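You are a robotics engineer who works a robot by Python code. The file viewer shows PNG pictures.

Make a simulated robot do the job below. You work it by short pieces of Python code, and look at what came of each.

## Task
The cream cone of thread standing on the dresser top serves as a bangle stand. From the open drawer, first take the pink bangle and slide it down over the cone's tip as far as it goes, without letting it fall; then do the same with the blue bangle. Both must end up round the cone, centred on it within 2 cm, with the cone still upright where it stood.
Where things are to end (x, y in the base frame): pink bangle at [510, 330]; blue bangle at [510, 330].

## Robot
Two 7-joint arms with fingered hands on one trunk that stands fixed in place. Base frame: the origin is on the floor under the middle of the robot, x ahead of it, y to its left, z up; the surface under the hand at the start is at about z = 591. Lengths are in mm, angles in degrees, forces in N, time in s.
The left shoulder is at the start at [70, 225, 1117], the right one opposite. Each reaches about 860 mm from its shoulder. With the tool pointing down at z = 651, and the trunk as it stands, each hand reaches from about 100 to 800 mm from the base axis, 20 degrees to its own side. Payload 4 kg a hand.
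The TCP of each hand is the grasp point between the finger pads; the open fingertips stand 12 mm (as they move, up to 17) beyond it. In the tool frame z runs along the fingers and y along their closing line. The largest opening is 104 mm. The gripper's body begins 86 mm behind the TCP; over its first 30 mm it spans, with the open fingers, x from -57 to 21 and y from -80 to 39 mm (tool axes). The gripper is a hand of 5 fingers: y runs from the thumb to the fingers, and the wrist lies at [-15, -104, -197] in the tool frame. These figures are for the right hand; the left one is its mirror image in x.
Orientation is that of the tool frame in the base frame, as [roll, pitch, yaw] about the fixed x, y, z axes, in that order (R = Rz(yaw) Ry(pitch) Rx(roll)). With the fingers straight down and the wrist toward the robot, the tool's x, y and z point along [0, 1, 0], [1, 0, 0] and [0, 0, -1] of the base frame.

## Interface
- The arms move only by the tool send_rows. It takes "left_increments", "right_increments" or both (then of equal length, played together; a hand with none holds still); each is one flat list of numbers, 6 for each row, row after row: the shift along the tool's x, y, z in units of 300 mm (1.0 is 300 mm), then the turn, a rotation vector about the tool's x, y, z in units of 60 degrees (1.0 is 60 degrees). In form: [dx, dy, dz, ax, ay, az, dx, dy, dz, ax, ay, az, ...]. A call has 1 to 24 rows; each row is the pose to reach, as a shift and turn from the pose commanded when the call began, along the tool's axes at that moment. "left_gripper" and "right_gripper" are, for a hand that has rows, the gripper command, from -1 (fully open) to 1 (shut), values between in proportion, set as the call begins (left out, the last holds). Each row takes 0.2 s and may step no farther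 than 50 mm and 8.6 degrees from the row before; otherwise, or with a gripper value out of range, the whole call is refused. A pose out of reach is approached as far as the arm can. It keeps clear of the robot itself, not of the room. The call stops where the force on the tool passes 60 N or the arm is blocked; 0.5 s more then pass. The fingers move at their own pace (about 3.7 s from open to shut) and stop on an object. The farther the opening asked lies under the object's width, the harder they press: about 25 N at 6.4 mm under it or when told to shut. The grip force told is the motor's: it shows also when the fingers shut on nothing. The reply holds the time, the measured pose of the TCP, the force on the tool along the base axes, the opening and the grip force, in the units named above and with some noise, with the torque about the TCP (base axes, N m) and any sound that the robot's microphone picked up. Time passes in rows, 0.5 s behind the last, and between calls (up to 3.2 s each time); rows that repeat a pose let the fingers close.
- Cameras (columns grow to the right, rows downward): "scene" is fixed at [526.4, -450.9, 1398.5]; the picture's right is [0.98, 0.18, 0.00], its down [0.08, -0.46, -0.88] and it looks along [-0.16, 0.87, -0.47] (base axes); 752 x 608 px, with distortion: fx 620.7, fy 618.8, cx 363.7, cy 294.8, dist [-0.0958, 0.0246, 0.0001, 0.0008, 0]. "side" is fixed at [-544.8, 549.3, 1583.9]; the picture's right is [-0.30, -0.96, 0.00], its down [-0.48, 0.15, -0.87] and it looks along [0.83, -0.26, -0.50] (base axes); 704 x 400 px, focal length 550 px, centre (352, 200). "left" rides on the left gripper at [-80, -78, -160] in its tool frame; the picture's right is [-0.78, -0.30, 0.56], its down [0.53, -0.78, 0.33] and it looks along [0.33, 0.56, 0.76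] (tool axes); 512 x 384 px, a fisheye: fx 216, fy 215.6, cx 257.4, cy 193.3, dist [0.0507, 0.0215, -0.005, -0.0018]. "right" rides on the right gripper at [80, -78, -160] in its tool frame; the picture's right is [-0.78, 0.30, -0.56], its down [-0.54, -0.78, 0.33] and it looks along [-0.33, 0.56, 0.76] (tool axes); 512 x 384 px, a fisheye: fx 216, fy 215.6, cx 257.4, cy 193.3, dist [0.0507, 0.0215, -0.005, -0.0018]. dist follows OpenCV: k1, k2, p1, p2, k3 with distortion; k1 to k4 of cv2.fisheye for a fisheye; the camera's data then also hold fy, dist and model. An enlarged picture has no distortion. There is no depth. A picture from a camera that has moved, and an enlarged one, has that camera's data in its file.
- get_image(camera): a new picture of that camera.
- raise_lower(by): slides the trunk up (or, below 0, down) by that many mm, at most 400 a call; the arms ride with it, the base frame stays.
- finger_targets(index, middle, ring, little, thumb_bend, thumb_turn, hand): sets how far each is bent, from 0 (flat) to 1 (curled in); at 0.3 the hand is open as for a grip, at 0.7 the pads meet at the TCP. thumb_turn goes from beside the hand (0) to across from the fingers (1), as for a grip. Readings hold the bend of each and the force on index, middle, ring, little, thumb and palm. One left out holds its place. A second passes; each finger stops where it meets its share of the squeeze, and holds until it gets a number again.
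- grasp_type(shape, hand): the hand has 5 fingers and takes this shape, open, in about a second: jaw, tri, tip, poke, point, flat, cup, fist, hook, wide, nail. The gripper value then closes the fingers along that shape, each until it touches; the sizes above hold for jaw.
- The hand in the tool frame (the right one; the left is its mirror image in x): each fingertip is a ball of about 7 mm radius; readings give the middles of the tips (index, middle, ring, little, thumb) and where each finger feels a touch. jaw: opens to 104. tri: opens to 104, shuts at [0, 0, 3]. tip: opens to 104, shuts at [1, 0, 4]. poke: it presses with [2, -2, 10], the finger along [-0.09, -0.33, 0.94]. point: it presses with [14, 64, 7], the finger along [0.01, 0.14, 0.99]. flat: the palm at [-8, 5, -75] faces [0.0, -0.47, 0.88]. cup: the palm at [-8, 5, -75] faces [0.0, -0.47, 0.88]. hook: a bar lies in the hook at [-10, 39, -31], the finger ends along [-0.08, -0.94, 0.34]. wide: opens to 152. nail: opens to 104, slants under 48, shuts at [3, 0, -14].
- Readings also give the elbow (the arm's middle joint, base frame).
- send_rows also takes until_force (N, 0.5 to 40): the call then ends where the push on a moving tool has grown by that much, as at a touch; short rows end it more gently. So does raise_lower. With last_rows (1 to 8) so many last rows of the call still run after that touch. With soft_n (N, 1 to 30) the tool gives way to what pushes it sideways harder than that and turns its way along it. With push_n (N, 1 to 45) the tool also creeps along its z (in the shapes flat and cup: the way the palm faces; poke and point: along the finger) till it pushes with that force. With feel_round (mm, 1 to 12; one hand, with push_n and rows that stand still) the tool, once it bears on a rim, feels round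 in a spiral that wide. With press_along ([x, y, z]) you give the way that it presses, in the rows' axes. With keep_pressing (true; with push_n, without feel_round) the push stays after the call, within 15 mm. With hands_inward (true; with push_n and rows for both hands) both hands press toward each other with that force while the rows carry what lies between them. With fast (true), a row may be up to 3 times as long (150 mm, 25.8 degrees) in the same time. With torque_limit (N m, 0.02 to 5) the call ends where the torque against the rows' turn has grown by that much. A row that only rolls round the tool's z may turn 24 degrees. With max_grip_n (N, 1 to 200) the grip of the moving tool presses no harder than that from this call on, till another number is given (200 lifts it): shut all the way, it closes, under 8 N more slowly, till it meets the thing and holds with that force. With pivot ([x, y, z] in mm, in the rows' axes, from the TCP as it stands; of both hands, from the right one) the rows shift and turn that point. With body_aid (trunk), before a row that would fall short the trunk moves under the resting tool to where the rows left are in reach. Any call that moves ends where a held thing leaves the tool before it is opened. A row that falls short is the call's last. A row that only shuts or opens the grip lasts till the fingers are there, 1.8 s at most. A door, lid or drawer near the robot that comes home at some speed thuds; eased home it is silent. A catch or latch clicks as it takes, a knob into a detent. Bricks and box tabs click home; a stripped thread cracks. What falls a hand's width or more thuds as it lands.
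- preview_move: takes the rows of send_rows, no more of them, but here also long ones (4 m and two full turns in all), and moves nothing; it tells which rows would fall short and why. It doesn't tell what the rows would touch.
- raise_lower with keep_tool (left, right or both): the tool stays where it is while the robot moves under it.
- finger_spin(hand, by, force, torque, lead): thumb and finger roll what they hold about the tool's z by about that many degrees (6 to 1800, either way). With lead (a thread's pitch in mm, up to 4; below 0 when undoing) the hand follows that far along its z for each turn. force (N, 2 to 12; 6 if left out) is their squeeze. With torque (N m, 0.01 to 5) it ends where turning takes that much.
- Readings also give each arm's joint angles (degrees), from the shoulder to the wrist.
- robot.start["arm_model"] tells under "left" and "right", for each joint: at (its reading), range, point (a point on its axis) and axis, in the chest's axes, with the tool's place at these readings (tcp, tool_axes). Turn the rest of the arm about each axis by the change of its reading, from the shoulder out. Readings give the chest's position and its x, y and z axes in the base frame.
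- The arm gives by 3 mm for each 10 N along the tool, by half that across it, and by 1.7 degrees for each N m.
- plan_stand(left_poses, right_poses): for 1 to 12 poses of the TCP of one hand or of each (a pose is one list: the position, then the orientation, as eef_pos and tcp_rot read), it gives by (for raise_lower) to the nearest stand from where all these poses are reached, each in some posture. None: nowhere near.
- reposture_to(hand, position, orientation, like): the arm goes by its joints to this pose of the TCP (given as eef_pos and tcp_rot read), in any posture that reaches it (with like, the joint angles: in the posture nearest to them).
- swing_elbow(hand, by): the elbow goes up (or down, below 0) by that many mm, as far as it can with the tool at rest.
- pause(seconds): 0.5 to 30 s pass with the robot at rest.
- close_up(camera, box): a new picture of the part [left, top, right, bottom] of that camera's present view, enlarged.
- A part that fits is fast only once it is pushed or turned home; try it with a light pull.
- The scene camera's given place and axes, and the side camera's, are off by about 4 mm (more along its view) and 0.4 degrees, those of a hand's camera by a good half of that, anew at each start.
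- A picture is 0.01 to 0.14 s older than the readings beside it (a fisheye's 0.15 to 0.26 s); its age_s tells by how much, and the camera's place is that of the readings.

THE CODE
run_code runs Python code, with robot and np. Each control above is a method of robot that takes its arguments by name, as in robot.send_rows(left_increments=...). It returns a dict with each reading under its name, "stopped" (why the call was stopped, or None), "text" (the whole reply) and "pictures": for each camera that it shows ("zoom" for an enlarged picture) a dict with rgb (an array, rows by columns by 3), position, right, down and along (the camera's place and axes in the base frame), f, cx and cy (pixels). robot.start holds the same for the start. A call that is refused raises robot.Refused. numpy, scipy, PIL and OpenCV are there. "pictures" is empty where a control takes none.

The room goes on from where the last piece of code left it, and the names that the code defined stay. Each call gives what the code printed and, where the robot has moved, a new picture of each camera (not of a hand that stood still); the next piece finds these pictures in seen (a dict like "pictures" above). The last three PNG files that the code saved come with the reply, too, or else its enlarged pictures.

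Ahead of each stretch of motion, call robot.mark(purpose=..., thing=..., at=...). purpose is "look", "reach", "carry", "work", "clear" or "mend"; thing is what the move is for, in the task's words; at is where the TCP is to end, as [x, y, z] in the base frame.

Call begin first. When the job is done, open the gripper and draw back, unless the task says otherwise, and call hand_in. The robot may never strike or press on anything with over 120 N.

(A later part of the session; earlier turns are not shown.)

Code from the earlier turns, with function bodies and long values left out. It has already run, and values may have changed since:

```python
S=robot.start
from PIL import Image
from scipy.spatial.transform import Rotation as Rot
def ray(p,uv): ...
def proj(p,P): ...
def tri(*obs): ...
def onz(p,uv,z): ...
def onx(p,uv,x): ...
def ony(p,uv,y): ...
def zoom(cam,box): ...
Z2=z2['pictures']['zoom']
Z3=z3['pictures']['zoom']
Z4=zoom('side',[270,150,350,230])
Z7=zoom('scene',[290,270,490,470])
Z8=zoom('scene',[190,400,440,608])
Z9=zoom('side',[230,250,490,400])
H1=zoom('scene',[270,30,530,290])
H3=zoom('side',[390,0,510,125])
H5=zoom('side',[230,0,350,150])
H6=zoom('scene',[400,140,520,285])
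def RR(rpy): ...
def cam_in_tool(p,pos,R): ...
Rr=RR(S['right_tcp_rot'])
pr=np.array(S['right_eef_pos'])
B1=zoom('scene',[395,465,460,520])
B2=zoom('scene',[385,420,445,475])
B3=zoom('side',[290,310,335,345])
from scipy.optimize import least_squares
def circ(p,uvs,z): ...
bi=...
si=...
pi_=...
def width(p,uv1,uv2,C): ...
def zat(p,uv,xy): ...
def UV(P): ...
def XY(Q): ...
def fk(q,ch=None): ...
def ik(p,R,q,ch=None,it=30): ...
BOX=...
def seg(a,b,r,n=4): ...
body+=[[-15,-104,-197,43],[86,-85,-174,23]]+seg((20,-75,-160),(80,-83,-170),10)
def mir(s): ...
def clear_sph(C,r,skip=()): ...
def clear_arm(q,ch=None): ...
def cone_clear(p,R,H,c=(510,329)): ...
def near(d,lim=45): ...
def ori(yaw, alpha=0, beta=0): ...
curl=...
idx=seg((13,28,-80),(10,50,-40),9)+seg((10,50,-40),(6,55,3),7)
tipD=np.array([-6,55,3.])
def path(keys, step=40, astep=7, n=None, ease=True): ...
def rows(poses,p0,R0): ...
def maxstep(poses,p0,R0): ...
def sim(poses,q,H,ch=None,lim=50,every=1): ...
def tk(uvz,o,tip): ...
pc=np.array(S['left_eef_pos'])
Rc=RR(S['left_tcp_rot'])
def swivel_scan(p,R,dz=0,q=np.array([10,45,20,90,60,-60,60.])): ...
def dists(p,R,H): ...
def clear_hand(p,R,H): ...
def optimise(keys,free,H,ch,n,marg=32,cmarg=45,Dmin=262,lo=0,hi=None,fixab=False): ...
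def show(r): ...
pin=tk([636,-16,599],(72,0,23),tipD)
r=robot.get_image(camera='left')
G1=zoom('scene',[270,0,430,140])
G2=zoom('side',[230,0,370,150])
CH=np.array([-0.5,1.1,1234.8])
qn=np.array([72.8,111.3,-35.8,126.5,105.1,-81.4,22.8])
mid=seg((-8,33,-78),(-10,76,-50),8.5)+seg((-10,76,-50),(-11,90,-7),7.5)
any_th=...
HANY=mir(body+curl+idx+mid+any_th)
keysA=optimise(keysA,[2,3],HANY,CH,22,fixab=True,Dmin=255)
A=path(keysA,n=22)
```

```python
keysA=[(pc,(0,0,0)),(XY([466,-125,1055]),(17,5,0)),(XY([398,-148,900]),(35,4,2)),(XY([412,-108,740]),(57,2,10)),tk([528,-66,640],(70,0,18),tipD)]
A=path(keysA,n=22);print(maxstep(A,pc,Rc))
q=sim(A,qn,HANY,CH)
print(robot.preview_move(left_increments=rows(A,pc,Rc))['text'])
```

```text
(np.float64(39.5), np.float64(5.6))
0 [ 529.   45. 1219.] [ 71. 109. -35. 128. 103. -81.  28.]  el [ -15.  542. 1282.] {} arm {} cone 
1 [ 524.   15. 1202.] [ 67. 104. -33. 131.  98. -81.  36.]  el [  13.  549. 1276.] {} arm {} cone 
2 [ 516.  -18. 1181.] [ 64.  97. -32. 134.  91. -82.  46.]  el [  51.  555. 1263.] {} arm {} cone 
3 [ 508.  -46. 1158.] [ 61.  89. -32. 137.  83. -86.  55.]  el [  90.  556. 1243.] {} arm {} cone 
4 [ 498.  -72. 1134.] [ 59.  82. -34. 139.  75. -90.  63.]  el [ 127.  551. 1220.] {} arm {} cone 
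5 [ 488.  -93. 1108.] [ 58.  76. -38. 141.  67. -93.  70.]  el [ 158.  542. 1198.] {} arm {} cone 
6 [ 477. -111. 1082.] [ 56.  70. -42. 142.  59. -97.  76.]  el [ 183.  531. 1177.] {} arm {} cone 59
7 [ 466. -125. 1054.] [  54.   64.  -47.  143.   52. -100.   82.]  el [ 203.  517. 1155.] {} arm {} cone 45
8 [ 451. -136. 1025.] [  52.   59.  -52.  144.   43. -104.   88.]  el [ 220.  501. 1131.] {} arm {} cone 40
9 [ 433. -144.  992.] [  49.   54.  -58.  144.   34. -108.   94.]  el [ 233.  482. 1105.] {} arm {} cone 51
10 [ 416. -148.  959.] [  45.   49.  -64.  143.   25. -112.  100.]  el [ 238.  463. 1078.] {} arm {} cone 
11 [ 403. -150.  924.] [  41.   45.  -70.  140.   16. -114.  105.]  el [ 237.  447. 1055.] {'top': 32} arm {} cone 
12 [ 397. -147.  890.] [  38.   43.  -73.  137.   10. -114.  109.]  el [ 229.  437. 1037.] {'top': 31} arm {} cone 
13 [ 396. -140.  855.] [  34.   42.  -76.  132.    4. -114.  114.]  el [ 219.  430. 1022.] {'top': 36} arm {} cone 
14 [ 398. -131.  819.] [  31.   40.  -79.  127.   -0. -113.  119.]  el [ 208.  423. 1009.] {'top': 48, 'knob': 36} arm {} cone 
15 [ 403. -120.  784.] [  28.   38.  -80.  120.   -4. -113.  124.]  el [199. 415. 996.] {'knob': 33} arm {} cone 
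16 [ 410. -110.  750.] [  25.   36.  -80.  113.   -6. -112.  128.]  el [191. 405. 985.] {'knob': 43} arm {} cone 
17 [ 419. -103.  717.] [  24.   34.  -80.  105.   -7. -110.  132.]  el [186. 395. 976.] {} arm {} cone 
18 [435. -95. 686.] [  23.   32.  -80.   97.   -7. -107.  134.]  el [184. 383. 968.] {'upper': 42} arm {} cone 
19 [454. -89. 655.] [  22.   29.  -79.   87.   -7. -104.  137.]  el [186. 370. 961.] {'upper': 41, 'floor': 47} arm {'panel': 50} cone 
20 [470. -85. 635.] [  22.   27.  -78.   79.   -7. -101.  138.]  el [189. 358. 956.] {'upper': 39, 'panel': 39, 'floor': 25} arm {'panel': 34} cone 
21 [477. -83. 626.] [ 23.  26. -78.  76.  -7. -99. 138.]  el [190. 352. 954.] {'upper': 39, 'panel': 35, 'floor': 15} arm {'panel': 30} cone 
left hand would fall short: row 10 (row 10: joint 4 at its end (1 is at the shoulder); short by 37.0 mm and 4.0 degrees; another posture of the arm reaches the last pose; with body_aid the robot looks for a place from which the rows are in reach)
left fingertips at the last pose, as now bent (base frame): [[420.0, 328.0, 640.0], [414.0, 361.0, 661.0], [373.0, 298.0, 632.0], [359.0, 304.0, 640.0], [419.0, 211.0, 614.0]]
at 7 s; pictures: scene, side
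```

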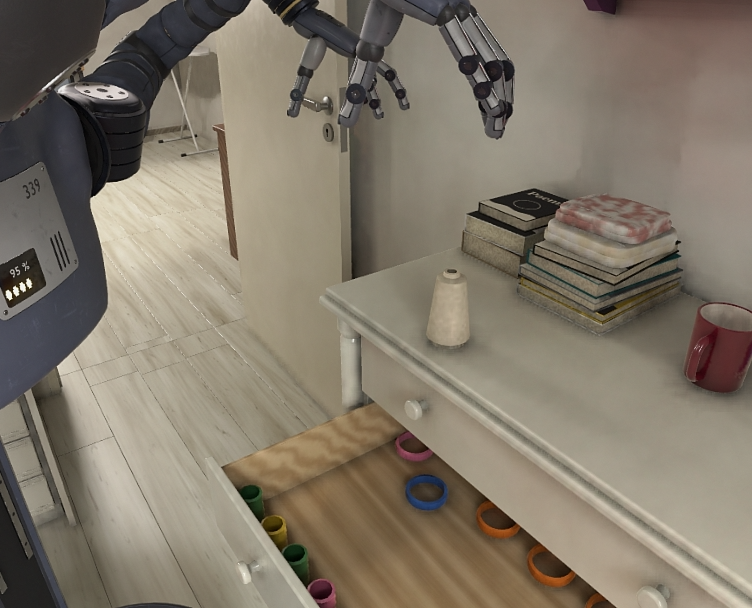

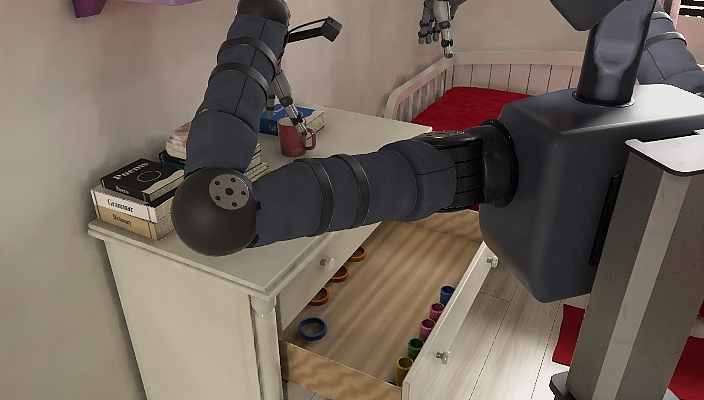

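```python
keysA=[(pc,(0,0,0)),(XY([470,-138,1055]),(17,5,0)),(XY([402,-165,900]),(34,4,2)),(XY([412,-115,740]),(56,2,10)),tk([528,-66,640],(70,0,18),tipD)]
A=path(keysA,n=24);print(maxstep(A,pc,Rc))
q=sim(A,qn,HANY,CH)
cur={'p':pc,'R':Rc,'o':(0,0,0)}
def go(poses,o,**kw):
    global CH,qn
    rw=rows(poses,cur['p'],cur['R'])
    t=robot.preview_move(left_increments=rw)['text']
    if not t.startswith('every row'): print('NOT MOVED',t);return None
    r=robot.send_rows(left_increments=rw,**kw)
    cur['p'],cur['R'],cur['o']=poses[-1][0],poses[-1][1],o
    CH=np.array(r['chest position']);qn=np.array(r['left_joint angles'])
    show(r);print('  aim',cur['p'],'err',np.array(r['left_eef_pos'])-cur['p'],np.degrees(Rot.from_matrix(RR(r['left_tcp_rot'])@cur['R'].T).as_rotvec()))
    return r
if min(min(v for k,v in dists(p,R,HANY).items() if k!='floor') for p,R in A)>22 and min(cone_clear(p,R,HANY).min() for p,R in A)>30:
    r=go(A,keysA[-1][1])
```

```text
(np.float64(37.1), np.float64(5.1))
0 [ 530.   46. 1220.] [ 71. 109. -35. 128. 103. -81.  27.]  el [ -15.  542. 1282.] {} arm {} cone 
1 [ 526.   17. 1205.] [ 67. 104. -33. 131.  98. -81.  35.]  el [  14.  549. 1276.] {} arm {} cone 
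2 [ 520.  -15. 1187.] [ 64.  97. -31. 133.  91. -83.  44.]  el [  51.  555. 1263.] {} arm {} cone 
3 [ 514.  -44. 1167.] [ 62.  89. -31. 135.  84. -87.  52.]  el [  91.  556. 1243.] {} arm {} cone 
4 [ 507.  -70. 1145.] [ 60.  82. -33. 137.  77. -90.  59.]  el [ 127.  551. 1221.] {} arm {} cone 
5 [ 498.  -92. 1123.] [ 59.  76. -36. 139.  70. -94.  66.]  el [ 158.  543. 1201.] {} arm {} cone 
6 [ 489. -112. 1100.] [ 58.  70. -40. 140.  63. -96.  72.]  el [ 183.  532. 1182.] {} arm {} cone 
7 [ 479. -128. 1075.] [ 56.  65. -44. 141.  56. -99.  77.]  el [ 203.  520. 1164.] {} arm {} cone 57
8 [ 468. -140. 1050.] [  55.   61.  -48.  141.   49. -102.   82.]  el [ 219.  507. 1145.] {} arm {} cone 48
9 [ 453. -151. 1023.] [  52.   56.  -53.  141.   42. -105.   88.]  el [ 233.  491. 1124.] {} arm {} cone 46
10 [ 437. -159.  993.] [  50.   51.  -58.  141.   33. -108.   93.]  el [ 243.  473. 1101.] {} arm {} cone 56
11 [ 421. -165.  961.] [  46.   47.  -64.  140.   25. -111.   98.]  el [ 248.  455. 1078.] {} arm {} cone 
12 [ 409. -167.  929.] [  43.   44.  -68.  138.   18. -113.  102.]  el [ 247.  440. 1057.] {'top': 31} arm {} cone 
13 [ 402. -165.  898.] [  40.   42.  -72.  135.   12. -113.  107.]  el [ 241.  431. 1040.] {'top': 26} arm {} cone 
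14 [ 399. -158.  866.] [  37.   40.  -75.  131.    7. -113.  111.]  el [ 231.  425. 1026.] {'top': 30} arm {} cone 
15 [ 399. -148.  834.] [  33.   39.  -78.  127.    2. -113.  116.]  el [ 220.  419. 1013.] {'top': 42, 'knob': 41} arm {} cone 
16 [ 401. -136.  801.] [  30.   38.  -79.  122.   -2. -113.  120.]  el [ 209.  414. 1001.] {'knob': 33} arm {'top': 69} cone 
17 [ 405. -124.  769.] [  27.   37.  -80.  116.   -5. -112.  125.]  el [199. 407. 991.] {'knob': 32} arm {} cone 
18 [ 412. -115.  739.] [  25.   35.  -80.  110.   -6. -111.  129.]  el [192. 399. 981.] {'knob': 44} arm {} cone 
19 [ 423. -106.  709.] [  24.   33.  -80.  103.   -7. -109.  132.]  el [188. 390. 973.] {'upper': 49} arm {} cone 
20 [438. -98. 681.] [  23.   31.  -80.   95.   -7. -106.  134.]  el [186. 380. 966.] {'upper': 41} arm {} cone 
21 [456. -90. 653.] [  22.   29.  -79.   86.   -7. -103.  137.]  el [186. 367. 960.] {'upper': 41, 'floor': 45} arm {'panel': 48} cone 
22 [471. -85. 634.] [  22.   27.  -78.   79.   -7. -101.  138.]  el [189. 357. 956.] {'upper': 39, 'panel': 39, 'floor': 24} arm {'panel': 34} cone 
23 [477. -83. 626.] [ 23.  26. -78.  76.  -7. -99. 138.]  el [190. 352. 954.] {'upper': 39, 'panel': 35, 'floor': 15} arm {'panel': 30} cone 
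stopped None t 12.8
  left_eef_pos [395.0, 278.6, 628.3]
  left_tcp_rot [162.2, -0.2, 160.2]
  left_contact_force [0.5, -0.3, -0.5]
  left_moment [-0.02, 0.0, 0.0]
  left_gripper_width 138.7
  left_grip_force 0.0
  left_shape fingers
  left_bend [0.33, 0.1, 1.0, 0.95, 0.33, 0.01]
  left_finger forces [0.1, 0.0, 0.0, 0.0, 0.1, 0.1]
  left_fingertips [[-5.8, 55.6, 3.8], [11.3, 92.3, -8.3], [25.4, -7.2, -63.8], [30.5, -14.2, -59.0], [-108.9, -24.9, -77.8]]
  left_joint angles [22.4, 26.3, -78.3, 76.2, -6.9, -99.4, 138.5]
  left_elbow [190.3, 352.2, 958.1]
  left joints allow a turn about the tool's z of [150.0, -90.0]
  trunk travel left (down, up) [-732.0, 208.0]
  chest position [0.4, 0.2, 1236.9]
  aim [396.2 278.7 625.9] err [-1.2 -0.1  2.4] [-0.1  0.3  0.2]
at 13 s; pictures: scene, left, side
```

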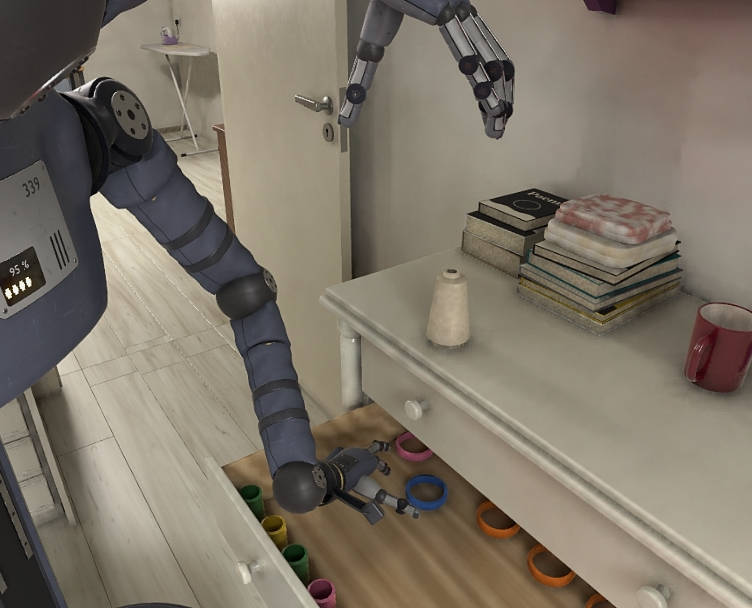

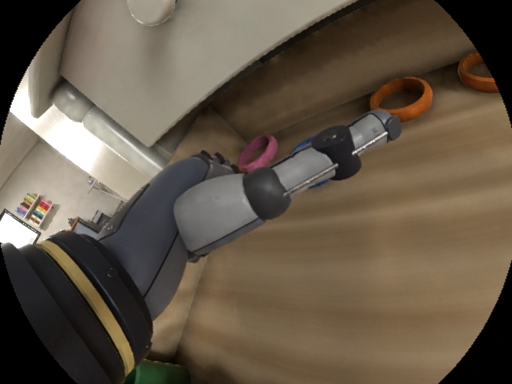

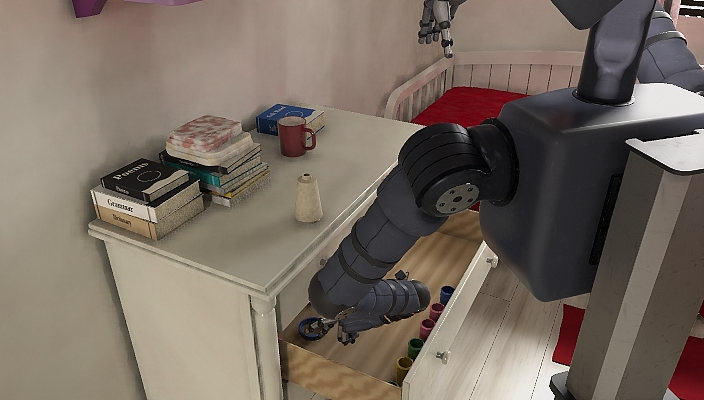

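```python
rA=r
L1=zoom('left',[210,110,310,200]);S1=zoom('scene',[340,420,450,530]);D1=zoom('side',[285,290,395,360])
for Z in (L1,): print({a:b for a,b in Z.items() if a!='rgb'})
def tips(r): return np.array(r['left_fingertips'])@RR(r['left_tcp_rot']).T+np.array(r['left_eef_pos'])
print(tips(r));print(proj(S1,tips(r)));print(proj(D1,tips(r)));print(proj(L1,tips(r)))
LA=seen['left']
```

```text
{'position': array([430. , 137.1, 754.8]), 'right': array([ 0.7, -0.4, -0.6]), 'down': array([-0.7, -0.4, -0.6]), 'along': array([-0.1,  0.8, -0.6]), 'f': 1043.0, 'cx': 242.2, 'cy': 453.3, 'age_s': 0.222}
[[418.8 327.5 641.7]
 [413.4 362.7 664.5]
 [362.4 262.3 686.9]
 [355.8 259.2 680.2]
 [481.6 196.9 694.4]]
[[308.3 271.9]
 [309.1 139.5]
 [ 88.5 289.4]
 [ 64.9 311.1]
 [467.1 497.4]]
[[247.8 259.6]
 [167.2 245.3]
 [435.6 237.3]
 [447.9 259. ]
 [496.2  11.3]]
[[ 208.4  409.6]
 [  75.6  310.4]
 [-118.9  695.5]
 [-109.7  762.3]
 [ 909.1   76.3]]
at 13 s; pictures: 044_zoom.png, 045_zoom.png, 046_zoom.png
```

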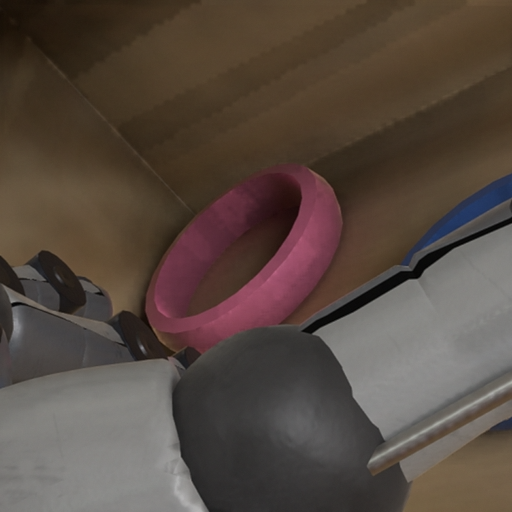

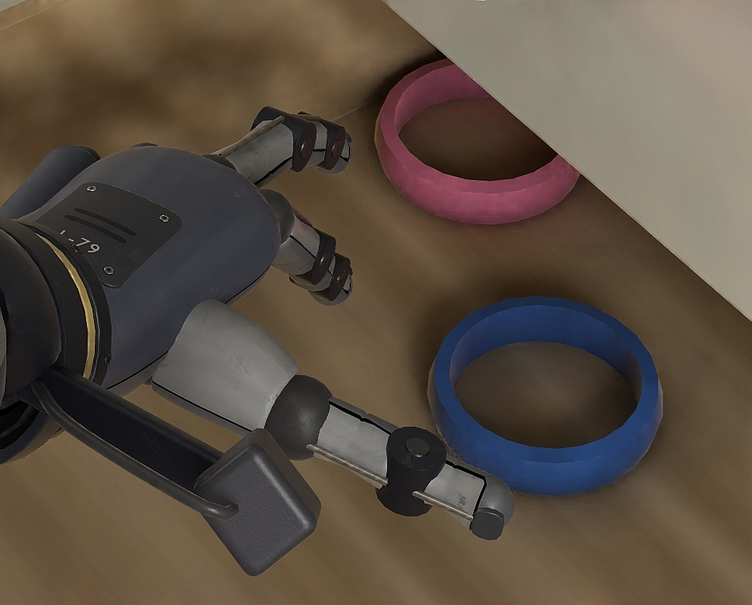

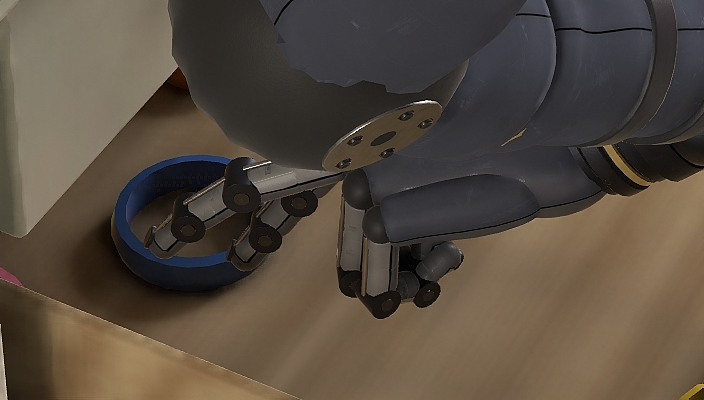

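```python
tR0=np.array(S['right_fingertips'])@Rr.T+pr
tL1=np.array([[-5.8,55.6,3.8],[10.9,89.7,-6.9],[-45.2,-56.3,-5.1]])@Rc.T+np.array([332.6,420,1227.2])
tL0=np.array(S['left_fingertips'])@Rc.T+pc
tA=tips(rA)
OBS={'scene':[(S1,(331,286),tA[0]),(S1,(331,152),tA[1]),(S1,(491,502),tA[4]),(H1,(263,516),tR0[4]),(H6,(466,550),tR0[2]),(H6,(462,490),tR0[3]),(G1,(144,487),tL1[2]),(G1,(494,498),tL1[0]),(G1,(601,458),tL1[1])],
'side':[(D1,(245,256),tA[0]),(D1,(163,243),tA[1]),(H3,(331,362),tR0[4]),(H3,(250,305),tR0[0]),(H3,(272,304),tR0[1]),(H3,(294,296),tR0[2]),(G2,(358,353),tL1[2]),(G2,(272,305),tL1[0]),(H5,(321,371),tL0[4])]}
def corr(p,x):
    q=dict(p);D=Rot.from_rotvec(np.radians(x[3:])).as_matrix();q['position']=np.array(p['position'])+x[:3]
    for k in('right','down','along'): q[k]=D@np.array(p[k])
    return q
COR={}
def calib():
  for c,ob in OBS.items():
    def f(x):
        res=[]
        for p,uv,X in ob:
            o,d=ray(corr(p,x),uv);e=(X-o)-d*((X-o)@d);res+=[e@p['right'],e@p['down']]
        return np.r_[np.array(res)/0.8,x[:3]/4,x[3:]/.4]
    r=least_squares(f,np.zeros(6));COR[c]=r.x;print(c,r.x[:3],r.x[3:].round(2).tolist(),(r.fun[:-6]*.8).round(1))
calib()
sc=lambda p:corr(p,COR['scene']);sd=lambda p:corr(p,COR['side'])
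print('cone tip',tri((sc(Z2),(385,106.5)),(sd(Z4),(336,124.5))))
print('blue top',tri((sc(B1),(366,260)),(sd(B3),(351.5,188))))
print('pink top',tri((sc(B2),(385,238)),(L1,(228,243))))
for z in (604,607,610):
    print(z,'blue',circ(sc(B1),bi,z)[0],circ(sd(B3),si,z)[0],'pink',circ(sc(B2),pi_,z)[0],circ(L1,[(155,296),(160,275),(180,245),(210,214),(245,185),(272,171),(292,172),(301,185),(300,208),(285,240),(258,273),(222,302),(190,317),(166,317)],z))
print('upper drawer corner',UV(tri((sc(Z7),(292,361)),(sd(Z3),(226,236)),(LA,(149,147)))[0]),tri((sc(Z7),(292,361)),(sd(Z3),(226,236)),(LA,(149,147)))[1])
print('knob',UV(tri((sc(Z7),(438,420)),(LA,(149,3)))[0]))
print('panel',UV(tri((sc(Z8),(90,162)),(sd(Z9),(468,351)))[0]),'lip',UV(tri((sc(Z7),(165,85)),(sd(Z3),(183,127)))[0]),'top',UV(tri((sc(Z7),(186,55)),(sd(Z3),(168,96)))[0]))
for uv in [(400,205),(600,108)]: print('floor/wall',UV(onz(sc(Z8),uv,591)))
d1=cam_in_tool(sd(D1),rA['left_eef_pos'],RR(rA['left_tcp_rot']))
print('little PIP',onx(d1,(387,305),50),'DIP',onx(d1,(427,295),44),'ring PIP',onx(d1,(352,283),30),'little MCP',onx(d1,(378,222),47))
L2=zoom('left',[100,0,330,200])
```

```text
scene [ 2.1 -5.2  2.2] [0.23, 0.52, 0.17] [ 0.1 -0.8  0.1 -0.2 -0.3  1.1  0.6 -0.2  0.1 -0.2 -0.1  0.3 -1.3 -0.5
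  0.3  0.1  0.5  0.3]
side [ 3.5 -5.5 -0.5] [0.09, 0.17, 0.14] [-0.1 -0.   0.3 -0.5 -0.2 -0.4  0.1  0.4 -0.5  0.1  0.3  0.7  3.2 -2.
 -1.7  0.9 -1.3  0.8]
cone tip (array([ 506.3,  326.1, 1030.6]), [0.0, 0.0])
blue top (array([488.1, 333.6, 608.1]), [0.2, 0.2])
pink top (array([456.5, 455.3, 604.7]), [0.5, 0.5])
604 blue [487.7 337.8  31.2] [492.8 332.6  30.8] pink [454.2 455.   31. ] (array([456.4, 455.9,  30.8]), 2.96)
607 blue [487.8 334.8  31. ] [489.6 333.3  30.7] pink [454.5 451.6  30.9] (array([455.9, 449.6,  30.2]), 2.9)
610 blue [488.  331.8  30.9] [486.4 333.9  30.6] pink [454.8 448.2  30.8] (array([455.4, 443.3,  29.6]), 2.84)
upper drawer corner [557.1  47.7 734.3] [1.7, 0.8, 1.6]
knob [ 532.2 -120.3  809.6]
panel [268.2  47.7 728.2] lip [521.2 124.9 899.1] top [533.2 121.5 915.6]
floor/wall [462.   44.2 591. ]
floor/wall [625.5  44.3 591. ]
little PIP [ 50.    4.3 -43.8] DIP [ 44.  -10.5 -48.9] ring PIP [ 30.   16.6 -31.3] little MCP [ 47.   20.3 -82. ]
at 13 s; pictures: 047_zoom.png
```

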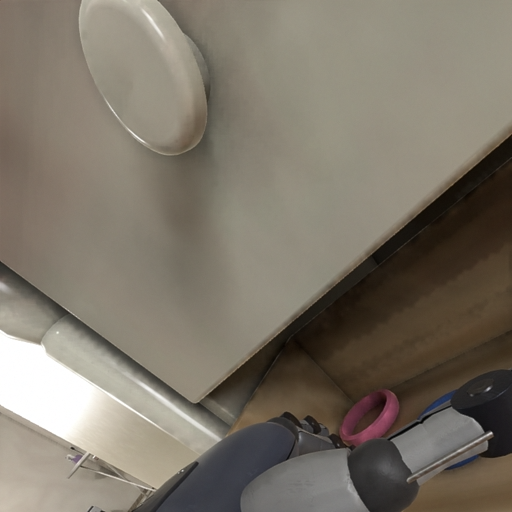

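```python
BOX.update({'top':([521,-750,888],[1030,125,916]),'upper':([556,-700,731],[1030,100,895]),'post':([539,47,0],[1030,104,895]),
 'wall':([268,41,570],[800,46,701]),'panel':([256,-680,560],[270,48,728]),'cups':([288,-380,588],[335,25,656]),'floor':([268,-670,570],[800,44,591]),'back':([684,-670,570],[700,44,701])})
KNOB=np.array([537,-120.3,809.6])
curl=seg((-29,29,-79),(-30,16.6,-31.3),9)+seg((-30,16.6,-31.3),(-27,-8,-43),8)+seg((-47,20,-82),(-48,4,-44),9)+seg((-48,4,-44),(-42,-11,-49),8)
aside=seg((10,-30,-90),(52,-33,-84),14)+seg((52,-33,-84),(109,-25,-78),9)
HDRAG=mir(body+curl+idx+mid+aside)
tipD=np.array([-5.8,55.6,3.8])
def tpath(keys,tip,n,**kw):
    # keys give the place of a point riding with the tool (u,v,z)
    return [(p-R@tip,R) for p,R in path([(XY(k[0]),k[1]) for k in keys],n=n,**kw)]
def here(tip): return (UV(cur['p']+cur['R']@tip),cur['o'])
kB=[here(tipD),([560,-48,624],(71,0,22)),([612,-18,622],(72,0,23)),([631,-10,616],(72,0,23)),([633,-10,600],(72,0,23))]
B=tpath(kB,tipD,11);print(maxstep(B,cur['p'],cur['R']))
q=sim(B,qn,HDRAG,CH)
for p,R in B: print(UV(p+R@tipD),round(np.linalg.norm(UV(p+R@tipD)[:2]-[641,-2.5]),1))
kD=[kB[-1],([590,-12,600],(72,2,19)),([540,-24,600],(73,7,8)),([505,-50,600],(74,12,0)),([484,-86,600],(75,15,-5))]
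Dg=tpath(kD,tipD,20,astep=30);print(maxstep(Dg,*B[-1]))
q=sim(Dg,q,HDRAG,CH,every=2)
c=np.array([641,-2.5]);md=1e9
for p,R in tpath(kD,tipD,300,astep=30):
    t=UV(p+R@tipD)[:2];d=np.linalg.norm(t-c)
    if d>23.5: c=t+(c-t)*23.5/d
    md=min(md,np.linalg.norm(c-[581,-109]))
print('ring ends',c,'nearest to blue',md)
if min(min(v for k,v in dists(p,R,HDRAG).items() if k!='floor') for p,R in B)>10:
    robot.mark(purpose='reach',thing='pink bangle',at=[float(x) for x in B[-1][0].round()])
    r=go(B,kB[-1][1])
```

```text
(np.float64(15.9), np.float64(1.6))
0 [483. -80. 621.] [ 23.  25. -79.  73.  -8. -98. 139.]  el [191. 348. 955.] {'upper': 38, 'panel': 32, 'floor': 38} arm {'panel': 27} cone 
1 [493. -75. 614.] [ 23.  25. -79.  70.  -8. -97. 140.]  el [192. 344. 954.] {'upper': 39, 'panel': 32, 'floor': 32} arm {'panel': 26, 'cups': 58} cone 
2 [505. -68. 608.] [ 23.  24. -79.  66.  -9. -95. 140.]  el [194. 342. 954.] {'upper': 41, 'panel': 37, 'cups': 49, 'floor': 27} arm {'panel': 32, 'cups': 49} cone 
3 [518. -62. 606.] [ 23.  25. -79.  65.  -9. -94. 140.]  el [194. 346. 956.] {'upper': 40, 'panel': 47, 'floor': 26} arm {'panel': 42, 'cups': 48} cone 
4 [531. -54. 605.] [ 23.  26. -79.  64.  -8. -92. 140.]  el [195. 351. 958.] {'upper': 35, 'post': 48, 'wall': 42, 'floor': 26} arm {'panel': 54, 'cups': 50} cone 
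5 [544. -47. 605.] [ 24.  27. -78.  63.  -8. -91. 140.]  el [196. 356. 961.] {'upper': 29, 'post': 40, 'wall': 34, 'floor': 25} arm {'panel': 66, 'cups': 54} cone 
6 [557. -40. 604.] [ 24.  28. -78.  62.  -8. -89. 140.]  el [197. 361. 963.] {'upper': 26, 'post': 33, 'wall': 27, 'floor': 25} arm {'cups': 60} cone 
7 [571. -33. 602.] [ 24.  28. -78.  61.  -8. -87. 140.]  el [198. 365. 966.] {'upper': 27, 'post': 26, 'wall': 20, 'floor': 23, 'back': 39} arm {'cups': 67} cone 
8 [582. -29. 597.] [ 25.  28. -78.  58.  -7. -85. 140.]  el [200. 363. 966.] {'upper': 32, 'post': 22, 'wall': 16, 'floor': 18, 'back': 28} arm {'top': 67} cone 
9 [583. -29. 587.] [ 25.  26. -78.  54.  -8. -82. 140.]  el [202. 354. 962.] {'upper': 42, 'post': 22, 'wall': 16, 'floor': 8, 'back': 27} arm {'cups': 65} cone 
10 [583. -29. 582.] [ 25.  25. -78.  52.  -8. -81. 141.]  el [202. 349. 960.] {'upper': 45, 'post': 22, 'wall': 16, 'floor': 3, 'back': 27} arm {'cups': 62} cone 
[533.8 -62.6 635.9] 122.9
[543.7 -57.1 629.6] 111.6
[555.7 -50.4 624.7] 97.9
[567.9 -43.4 623.5] 83.7
[580.6 -35.8 623.1] 69.0
[593.4 -28.1 622.9] 54.0
[606.3 -20.9 622.4] 39.3
[620.5 -14.1 620.7] 23.5
[631.3 -10.  615.3] 12.3
[632.8 -10.  605.6] 11.1
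[633. -10. 600.] 11.0
(np.float64(10.7), np.float64(2.6))
0 [579. -29. 582.] [ 24.  26. -78.  53.  -8. -82. 141.]  el [201. 350. 960.] {'upper': 47, 'post': 22, 'wall': 16, 'floor': 3, 'back': 31} arm {'cups': 59} cone 
2 [560. -29. 583.] [ 23.  27. -78.  58.  -8. -84. 142.]  el [193. 357. 960.] {'upper': 46, 'post': 22, 'wall': 16, 'floor': 3, 'back': 49} arm {'wall': 69, 'cups': 51} cone 
4 [540. -32. 585.] [ 22.  29. -78.  63.  -8. -85. 143.]  el [185. 366. 960.] {'upper': 46, 'post': 23, 'wall': 17, 'floor': 3} arm {'panel': 68, 'cups': 48} cone 
6 [520. -35. 588.] [ 20.  31. -77.  69.  -7. -86. 144.]  el [176. 377. 963.] {'post': 24, 'wall': 18, 'floor': 3} arm {'panel': 56, 'cups': 52} cone 
8 [500. -40. 593.] [ 19.  33. -76.  76.  -6. -85. 146.]  el [167. 389. 967.] {'post': 27, 'wall': 21, 'floor': 3} arm {'panel': 51, 'cups': 64} cone 
10 [483. -49. 597.] [ 18.  35. -75.  80.  -5. -84. 147.]  el [160. 396. 969.] {'post': 35, 'wall': 25, 'floor': 3} arm {'panel': 48} cone 
12 [466. -60. 600.] [ 17.  35. -75.  84.  -5. -82. 149.]  el [155. 400. 970.] {'post': 46, 'wall': 31, 'floor': 3} arm {'panel': 45} cone 
14 [452. -73. 603.] [ 16.  35. -75.  86.  -5. -81. 150.]  el [152. 401. 969.] {'wall': 40, 'panel': 48, 'floor': 3} arm {'panel': 43} cone 
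16 [440. -88. 605.] [ 16.  35. -74.  87.  -4. -80. 151.]  el [153. 397. 967.] {'panel': 48, 'floor': 3} arm {'panel': 43} cone 
18 [ 433. -104.  607.] [ 16.  34. -74.  87.  -4. -79. 151.]  el [155. 392. 964.] {'panel': 48, 'floor': 3} arm {'panel': 43} cone 
19 [ 432. -107.  607.] [ 16.  33. -74.  87.  -4. -79. 151.]  el [156. 390. 964.] {'panel': 48, 'floor': 3} arm {'panel': 43} cone 
ring ends [496.4 -66. ] nearest to blue 91.76463338939877
stopped None t 15.3
  left_eef_pos [433.8, 391.9, 582.2]
  left_tcp_rot [157.0, -0.1, 161.7]
  left_contact_force [-0.3, 0.3, 0.6]
  left_moment [-0.01, -0.02, 0.05]
  left_gripper_width 138.7
  left_grip_force 0.0
  left_shape fingers
  left_bend [0.33, 0.1, 1.0, 0.98, 0.33, 0.01]
  left_finger forces [0.0, 0.0, 0.1, 0.0, 0.0, 0.1]
  left_fingertips [[-5.8, 55.6, 3.8], [11.3, 92.3, -8.3], [24.5, -7.3, -64.5], [32.7, -12.7, -64.4], [-108.9, -24.9, -77.8]]
  left_joint angles [24.5, 25.5, -77.4, 52.2, -8.6, -81.2, 140.0]
  left_elbow [201.5, 349.4, 960.1]
  left joints allow a turn about the tool's z of [230.0, -60.0]
  trunk travel left (down, up) [-732.0, 208.0]
  chest position [0.4, 0.3, 1236.8]
  aim [432.9 392.2 581.8] err [ 0.9 -0.3  0.4] [ 0.   0.1 -0.3]
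at 15 s; pictures: scene, left, side
```

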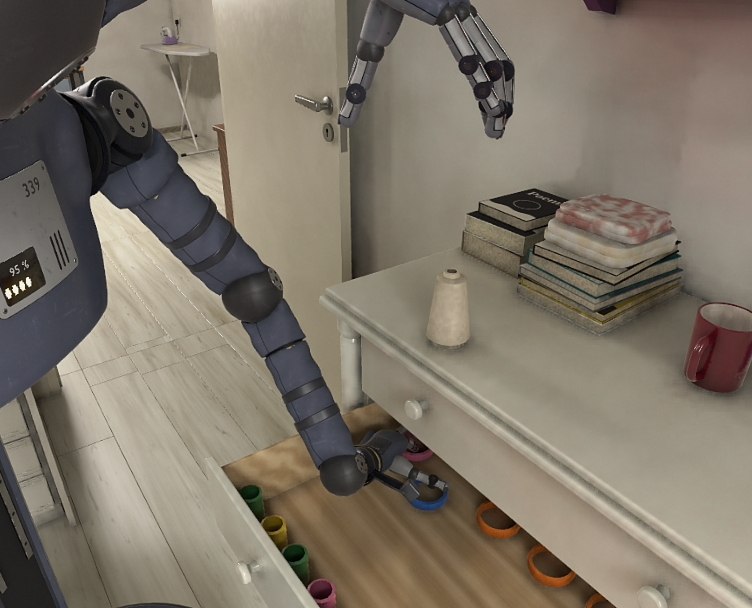

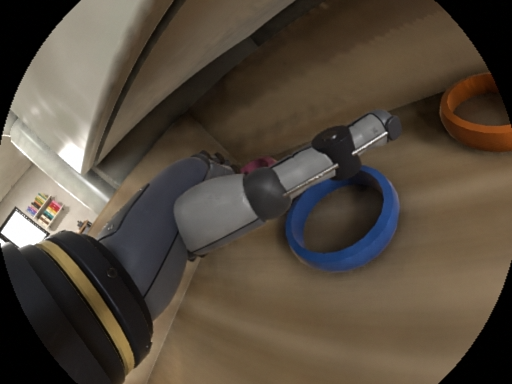

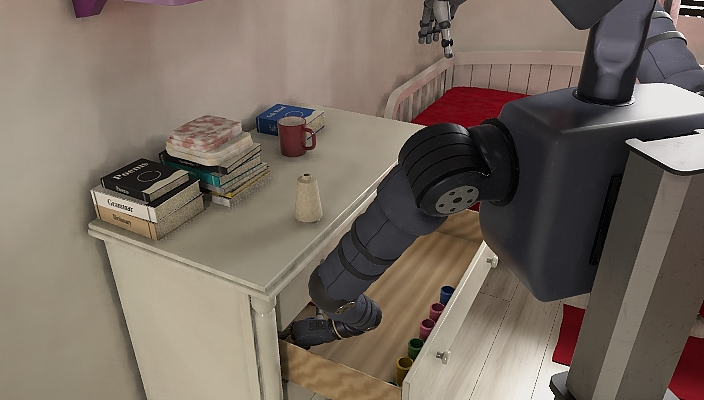

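```python
rB=r
S2=zoom('scene',[370,410,470,520]);L3=zoom('left',[270,150,415,285]);print(proj(sc(S2),tips(r)),tips(r))
```

```text
[[346.  211.8]
 [338.4  92. ]
 [159.4 248. ]
 [130.4 254.1]
 [513.6 421. ]] [[455.9 440.1 600.4]
 [448.8 473.  625.9]
 [400.6 369.3 638.8]
 [391.3 367.1 636.6]
 [520.6 307.  643.9]]
at 15 s; pictures: 051_zoom.png, 052_zoom.png
```

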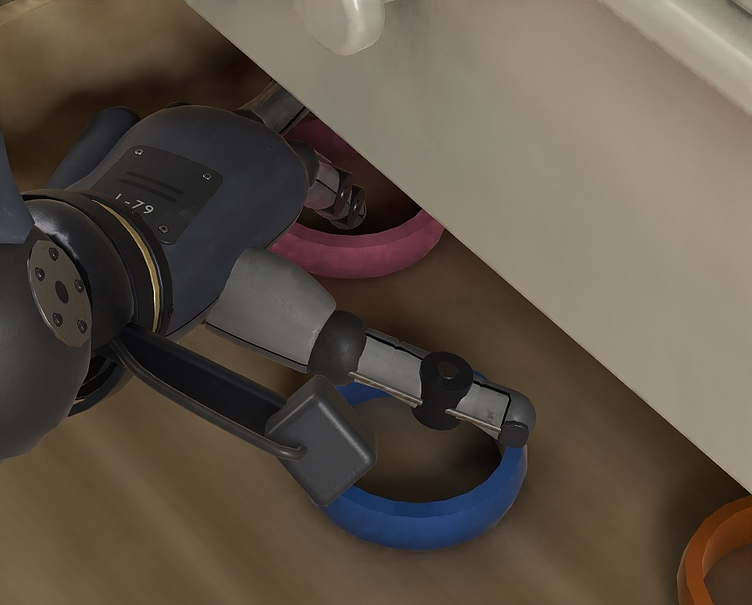

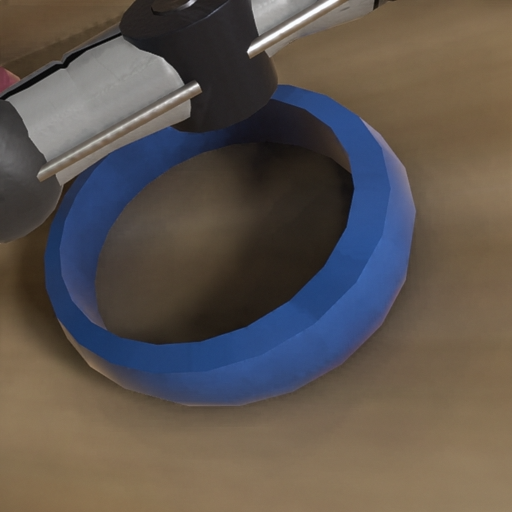

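```python
print('blue by hand cam',circ(L3,[(75,300),(62,262),(68,215),(90,175),(110,332),(150,345),(200,340),(245,325),(290,298),(322,262),(345,222),(353,180),(343,140),(315,110),(280,100)][4:],607))
kE=[kD[-1],([487,-82,607],(75,16,-5)),([492,-76,620],(76,18,-4))]
E=[(XY(k[0])-ori(*k[1])@tipD,ori(*k[1])) for k in [([486,-83,603],(75,15,-5)),([488,-80,613],(75,16,-5)),kE[-1]]]
robot.mark(purpose='work',thing='pink bangle',at=[float(x) for x in E[-1][0].round()])
r=go(Dg+E,kE[-1][1],max_grip_n=8)
```

```text
blue by hand cam (array([485.1, 328.4,  29.4]), 0.44)
stopped None t 20.4
  left_eef_pos [379.3, 241.6, 627.2]
  left_tcp_rot [-175.9, 17.9, 166.1]
  left_contact_force [0.1, -0.2, 0.1]
  left_moment [0.02, 0.01, 0.02]
  left_gripper_width 136.6
  left_grip_force 0.1
  left_shape fingers
  left_bend [0.35, 0.09, 1.0, 0.98, 0.33, 0.01]
  left_finger forces [0.1, 0.0, 0.1, 0.1, 0.1, 0.0]
  left_fingertips [[-6.6, 51.8, 5.0], [11.1, 94.9, -8.7], [23.9, -6.9, -64.6], [31.8, -12.2, -63.4], [-108.9, -24.9, -77.8]]
  left_joint angles [15.5, 36.7, -73.5, 92.1, -6.1, -81.5, 154.3]
  left_elbow [149.9, 404.3, 969.8]
  left joints allow a turn about the tool's z of [180.0, -120.0]
  trunk travel left (down, up) [-732.0, 208.0]
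  chest position [0.1, 0.4, 1236.7]
  aim [380.6 242.5 625.5] err [-1.3 -0.9  1.7] [-0.1  0.1  0.1]
at 20 s; pictures: scene, left, side
```

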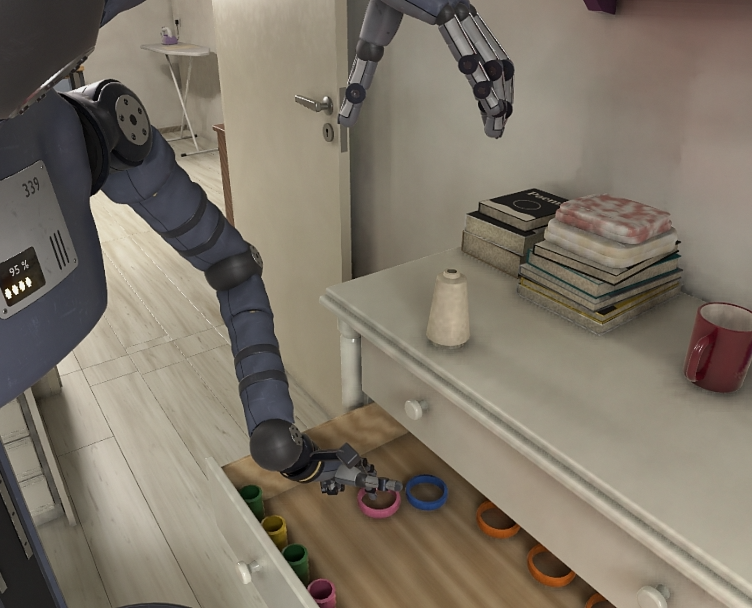

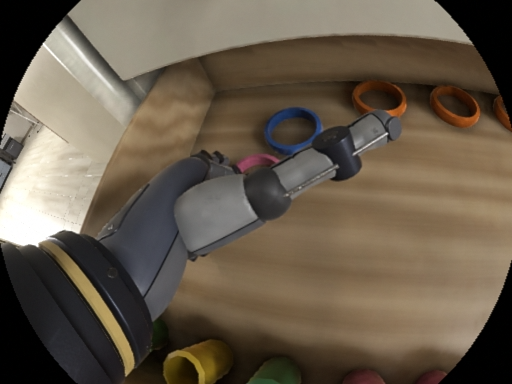

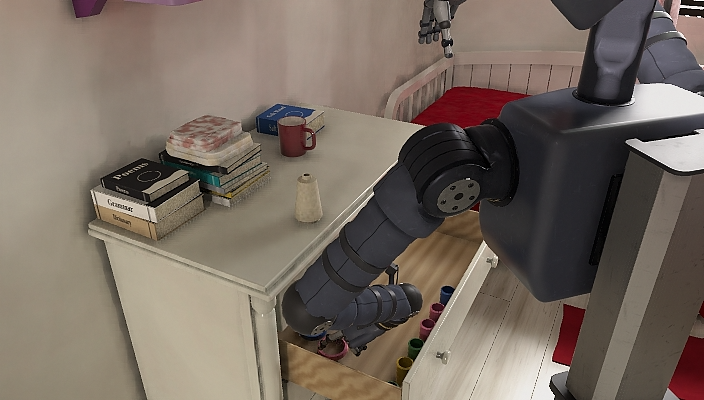

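```python
rC=r
S3=zoom('scene',[345,465,425,530]);D2=zoom('side',[305,325,365,368]);L4=zoom('left',[225,95,335,190])
print(tips(r),proj(sc(S3),tips(r)),proj(sd(D2),tips(r)))
```

```text
[[400.3 289.3 621. ]
 [391.4 336.8 625.6]
 [337.3 249.7 681.6]
 [329.  246.2 678.4]
 [451.6 203.9 736.2]] [[ 261.3  283.8]
 [ 256.9   76.4]
 [-130.5  151.8]
 [-180.7  173.6]
 [ 485.4  195.3]] [[ 386.7  167.8]
 [ 216.8  218.5]
 [ 609.1  129.7]
 [ 633.1  159.9]
 [ 642.6 -363.8]]
at 20 s; pictures: 056_zoom.png, 057_zoom.png, 058_zoom.png
```

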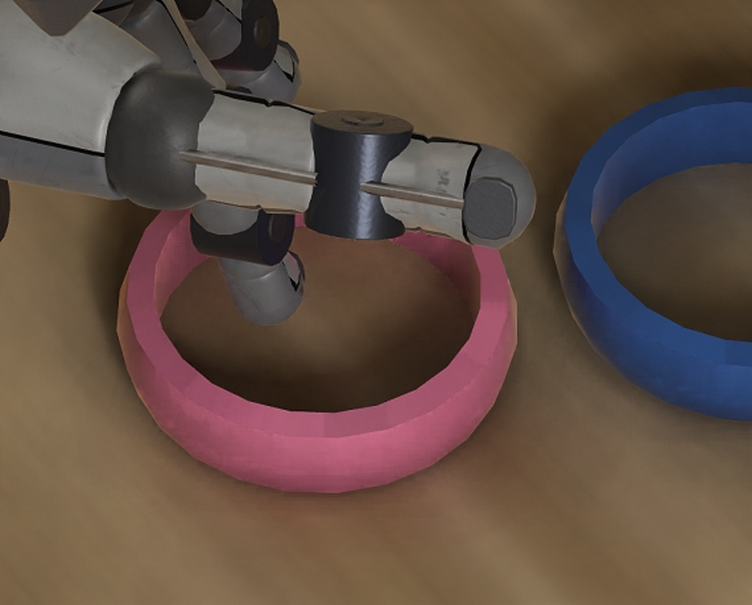

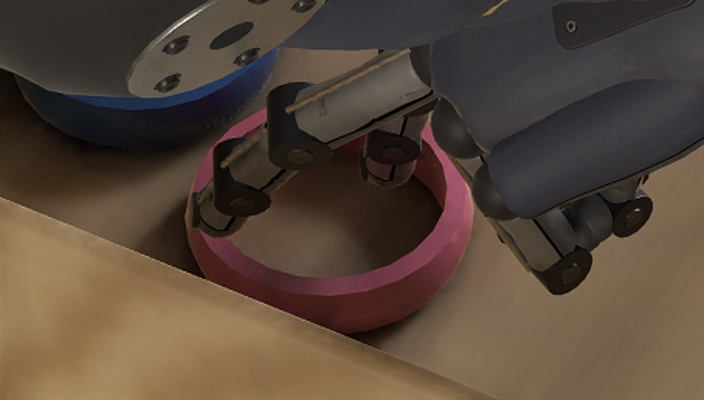

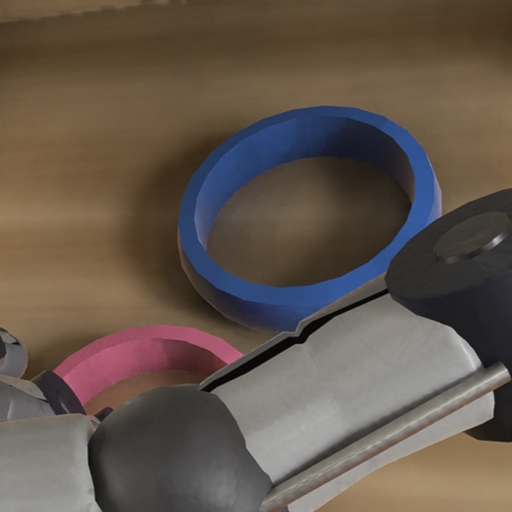

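```python
tC=tips(rC);tB=tips(rB)
OBS['scene']+=[(S3,(266,290),tC[0]),(S3,(490,193),tC[4]),(S2,(513,415),tB[4])]
OBS['side']+=[(D2,(388,165),tC[0]),(D2,(217,214),tC[1])]
OBS['side']=[o for o in OBS['side'] if o[1]!=(358,353)]
calib()
p3=[(160,315),(157,275),(165,243),(187,218),(175,349),(205,379),(243,399),(287,411),(330,412),(375,405),(420,387),(452,361),(475,325),(482,287),(476,254)]
d2=[(232,243),(262,263),(300,276),(338,278),(378,269),(410,253),(433,230),(445,200),(440,165),(425,142)]
l4b=[(194,228),(196,200),(208,174),(230,150),(262,129),(298,118),(335,116),(368,123),(395,140),(410,165),(413,195),(405,222),(385,248),(355,270),(320,283),(280,287),(245,281),(212,260)]
l4p=[(68,377),(95,355),(130,341),(165,338),(200,346),(225,362)]
l3b=[(110,332),(150,345),(200,340),(245,325),(290,298),(322,262),(345,222),(353,180),(343,140),(315,110),(280,100)]
l1p=[(155,296),(160,275),(180,245),(210,214),(245,185),(272,171),(292,172),(301,185),(300,208),(285,240),(258,273),(222,302),(190,317),(166,317)]
def hc(p,x=None):
    x=COR.get('left',np.zeros(6)) if x is None else x
    M=np.array([p['right'],p['down'],p['along']]).T
    return corr(p,np.r_[M@x[:3],M@x[3:]])
def cres(p,uvs,c,z,rad): return [np.linalg.norm(onz(p,uv,z)[:2]-c)-rad for uv in uvs]
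def f(a):
    z,rb,rp=a[:3];cb,cp,cp0=a[3:5],a[5:7],a[7:9];x=a[9:15]
    res=cres(sc(B1),bi[::2],cb,z,rb)+cres(sd(B3),si[::2],cb,z,rb)+cres(hc(L3,x),l3b,cb,z,rb)+cres(hc(L4,x),l4b,cb,z,rb)
    res+=cres(sc(S3),p3,cp,z,rp)+cres(sd(D2),d2,cp,z,rp)+cres(hc(L4,x),l4p,cp,z,rp)+cres(sc(B2),pi_,cp0,z,rp)+list(np.array(cres(hc(L1,x),l1p,cp0,z,rp))*.4)
    return np.r_[np.array(res)/1.0,x[:3]/2.3,x[3:]/.25]
o=least_squares(f,np.r_[607,31,31,488,334,405,295,455,451,np.zeros(6)]);print(o.x.round(2).tolist());print(o.fun.round(1))
COR['left']=o.x[9:]
for z in (605,607,609): print(z,circ(sc(S3),p3,z),circ(sd(D2),d2,z),circ(L4,l4b,z),circ(L3,l3b,z))
print('pink OD',width(S3,(117,325),(517,315),(405,295,599)))
```

```text
scene [ 1.8 -5.5  2.3] [0.21, 0.55, 0.14] [ 0.4 -0.9  0.3 -0.3  0.   0.9  0.8 -0.2  0.1 -0.3 -0.1  0.3 -1.4 -0.4
  0.2  0.2  0.4  0.3 -0.6 -1.2 -0.5  0.2  0.4  1.4]
side [ 2.8 -0.6 -1.9] [-0.02, 0.12, -0.03] [-0.1 -0.4  0.4 -0.9  0.1 -0.7  0.1  0.3 -0.5  0.   0.3  0.6 -0.4  0.3
  0.2 -0.1 -0.3  0.3  0.1  0.7]
[608.05, 30.5, 30.87, 487.09, 334.02, 409.06, 303.13, 454.34, 449.42, 2.96, -3.16, 6.21, -0.56, -0.53, 0.18]
[-0.3 -0.   0.2 -0.1 -0.2  0.2  0.5  1.1  1.6  1.7  1.   0.6 -0.1 -0.3
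  1.   1.5  0.8  0.3  0.2 -0.2 -0.9 -1.1 -0.5  0.8  1.1  1.4  1.6  1.1
  0.8  0.2 -0.7 -1.8 -3.7  0.5  0.6  0.8  0.7  0.9  0.5  0.1 -0.1 -0.5
 -1.2 -1.5 -1.4 -1.4 -1.4 -1.4 -1.3 -0.9 -0.5  0.3  0.2  0.4 -0.5  0.8
  0.9  0.7  0.6  0.1 -0.1 -0.1 -0.4 -0.6 -0.6 -0.5 -0.5 -0.8 -0.3  0.
 -0.   0.2  0.3  0.1 -0.   0.   0.4  1.3  1.6  1.4  1.   0.4 -0.1  0.4
  0.1  0.3  0.7 -0.3 -0.7 -0.7 -0.5 -0.7 -0.5 -0.4 -0.4 -0.4 -0.9 -1.4
 -2.8 -3.6 -2.1 -0.6  0.   0.4  0.8  1.   0.9  0.5  0.2 -0.2  1.3 -1.4
  2.7 -2.2 -2.1  0.7]
605 (array([408.2, 305.4,  30.8]), 0.42) (array([411.7, 301.9,  30.6]), 0.28) (array([490.3, 339.3,  31.7]), 0.35) (array([485.5, 330.4,  30.1]), 0.45)
607 (array([408.5, 303.5,  30.7]), 0.42) (array([409.7, 302.4,  30.5]), 0.28) (array([489.3, 337.7,  31.4]), 0.34) (array([485.1, 328.4,  29.4]), 0.44)
609 (array([408.8, 301.6,  30.7]), 0.41) (array([407.8, 302.9,  30.5]), 0.28) (array([488.3, 336.1,  31. ]), 0.34) (array([484.7, 326.4,  28.8]), 0.43)
pink OD 74.83072837108084
at 20 s; pictures: none, as the robot has not moved
```

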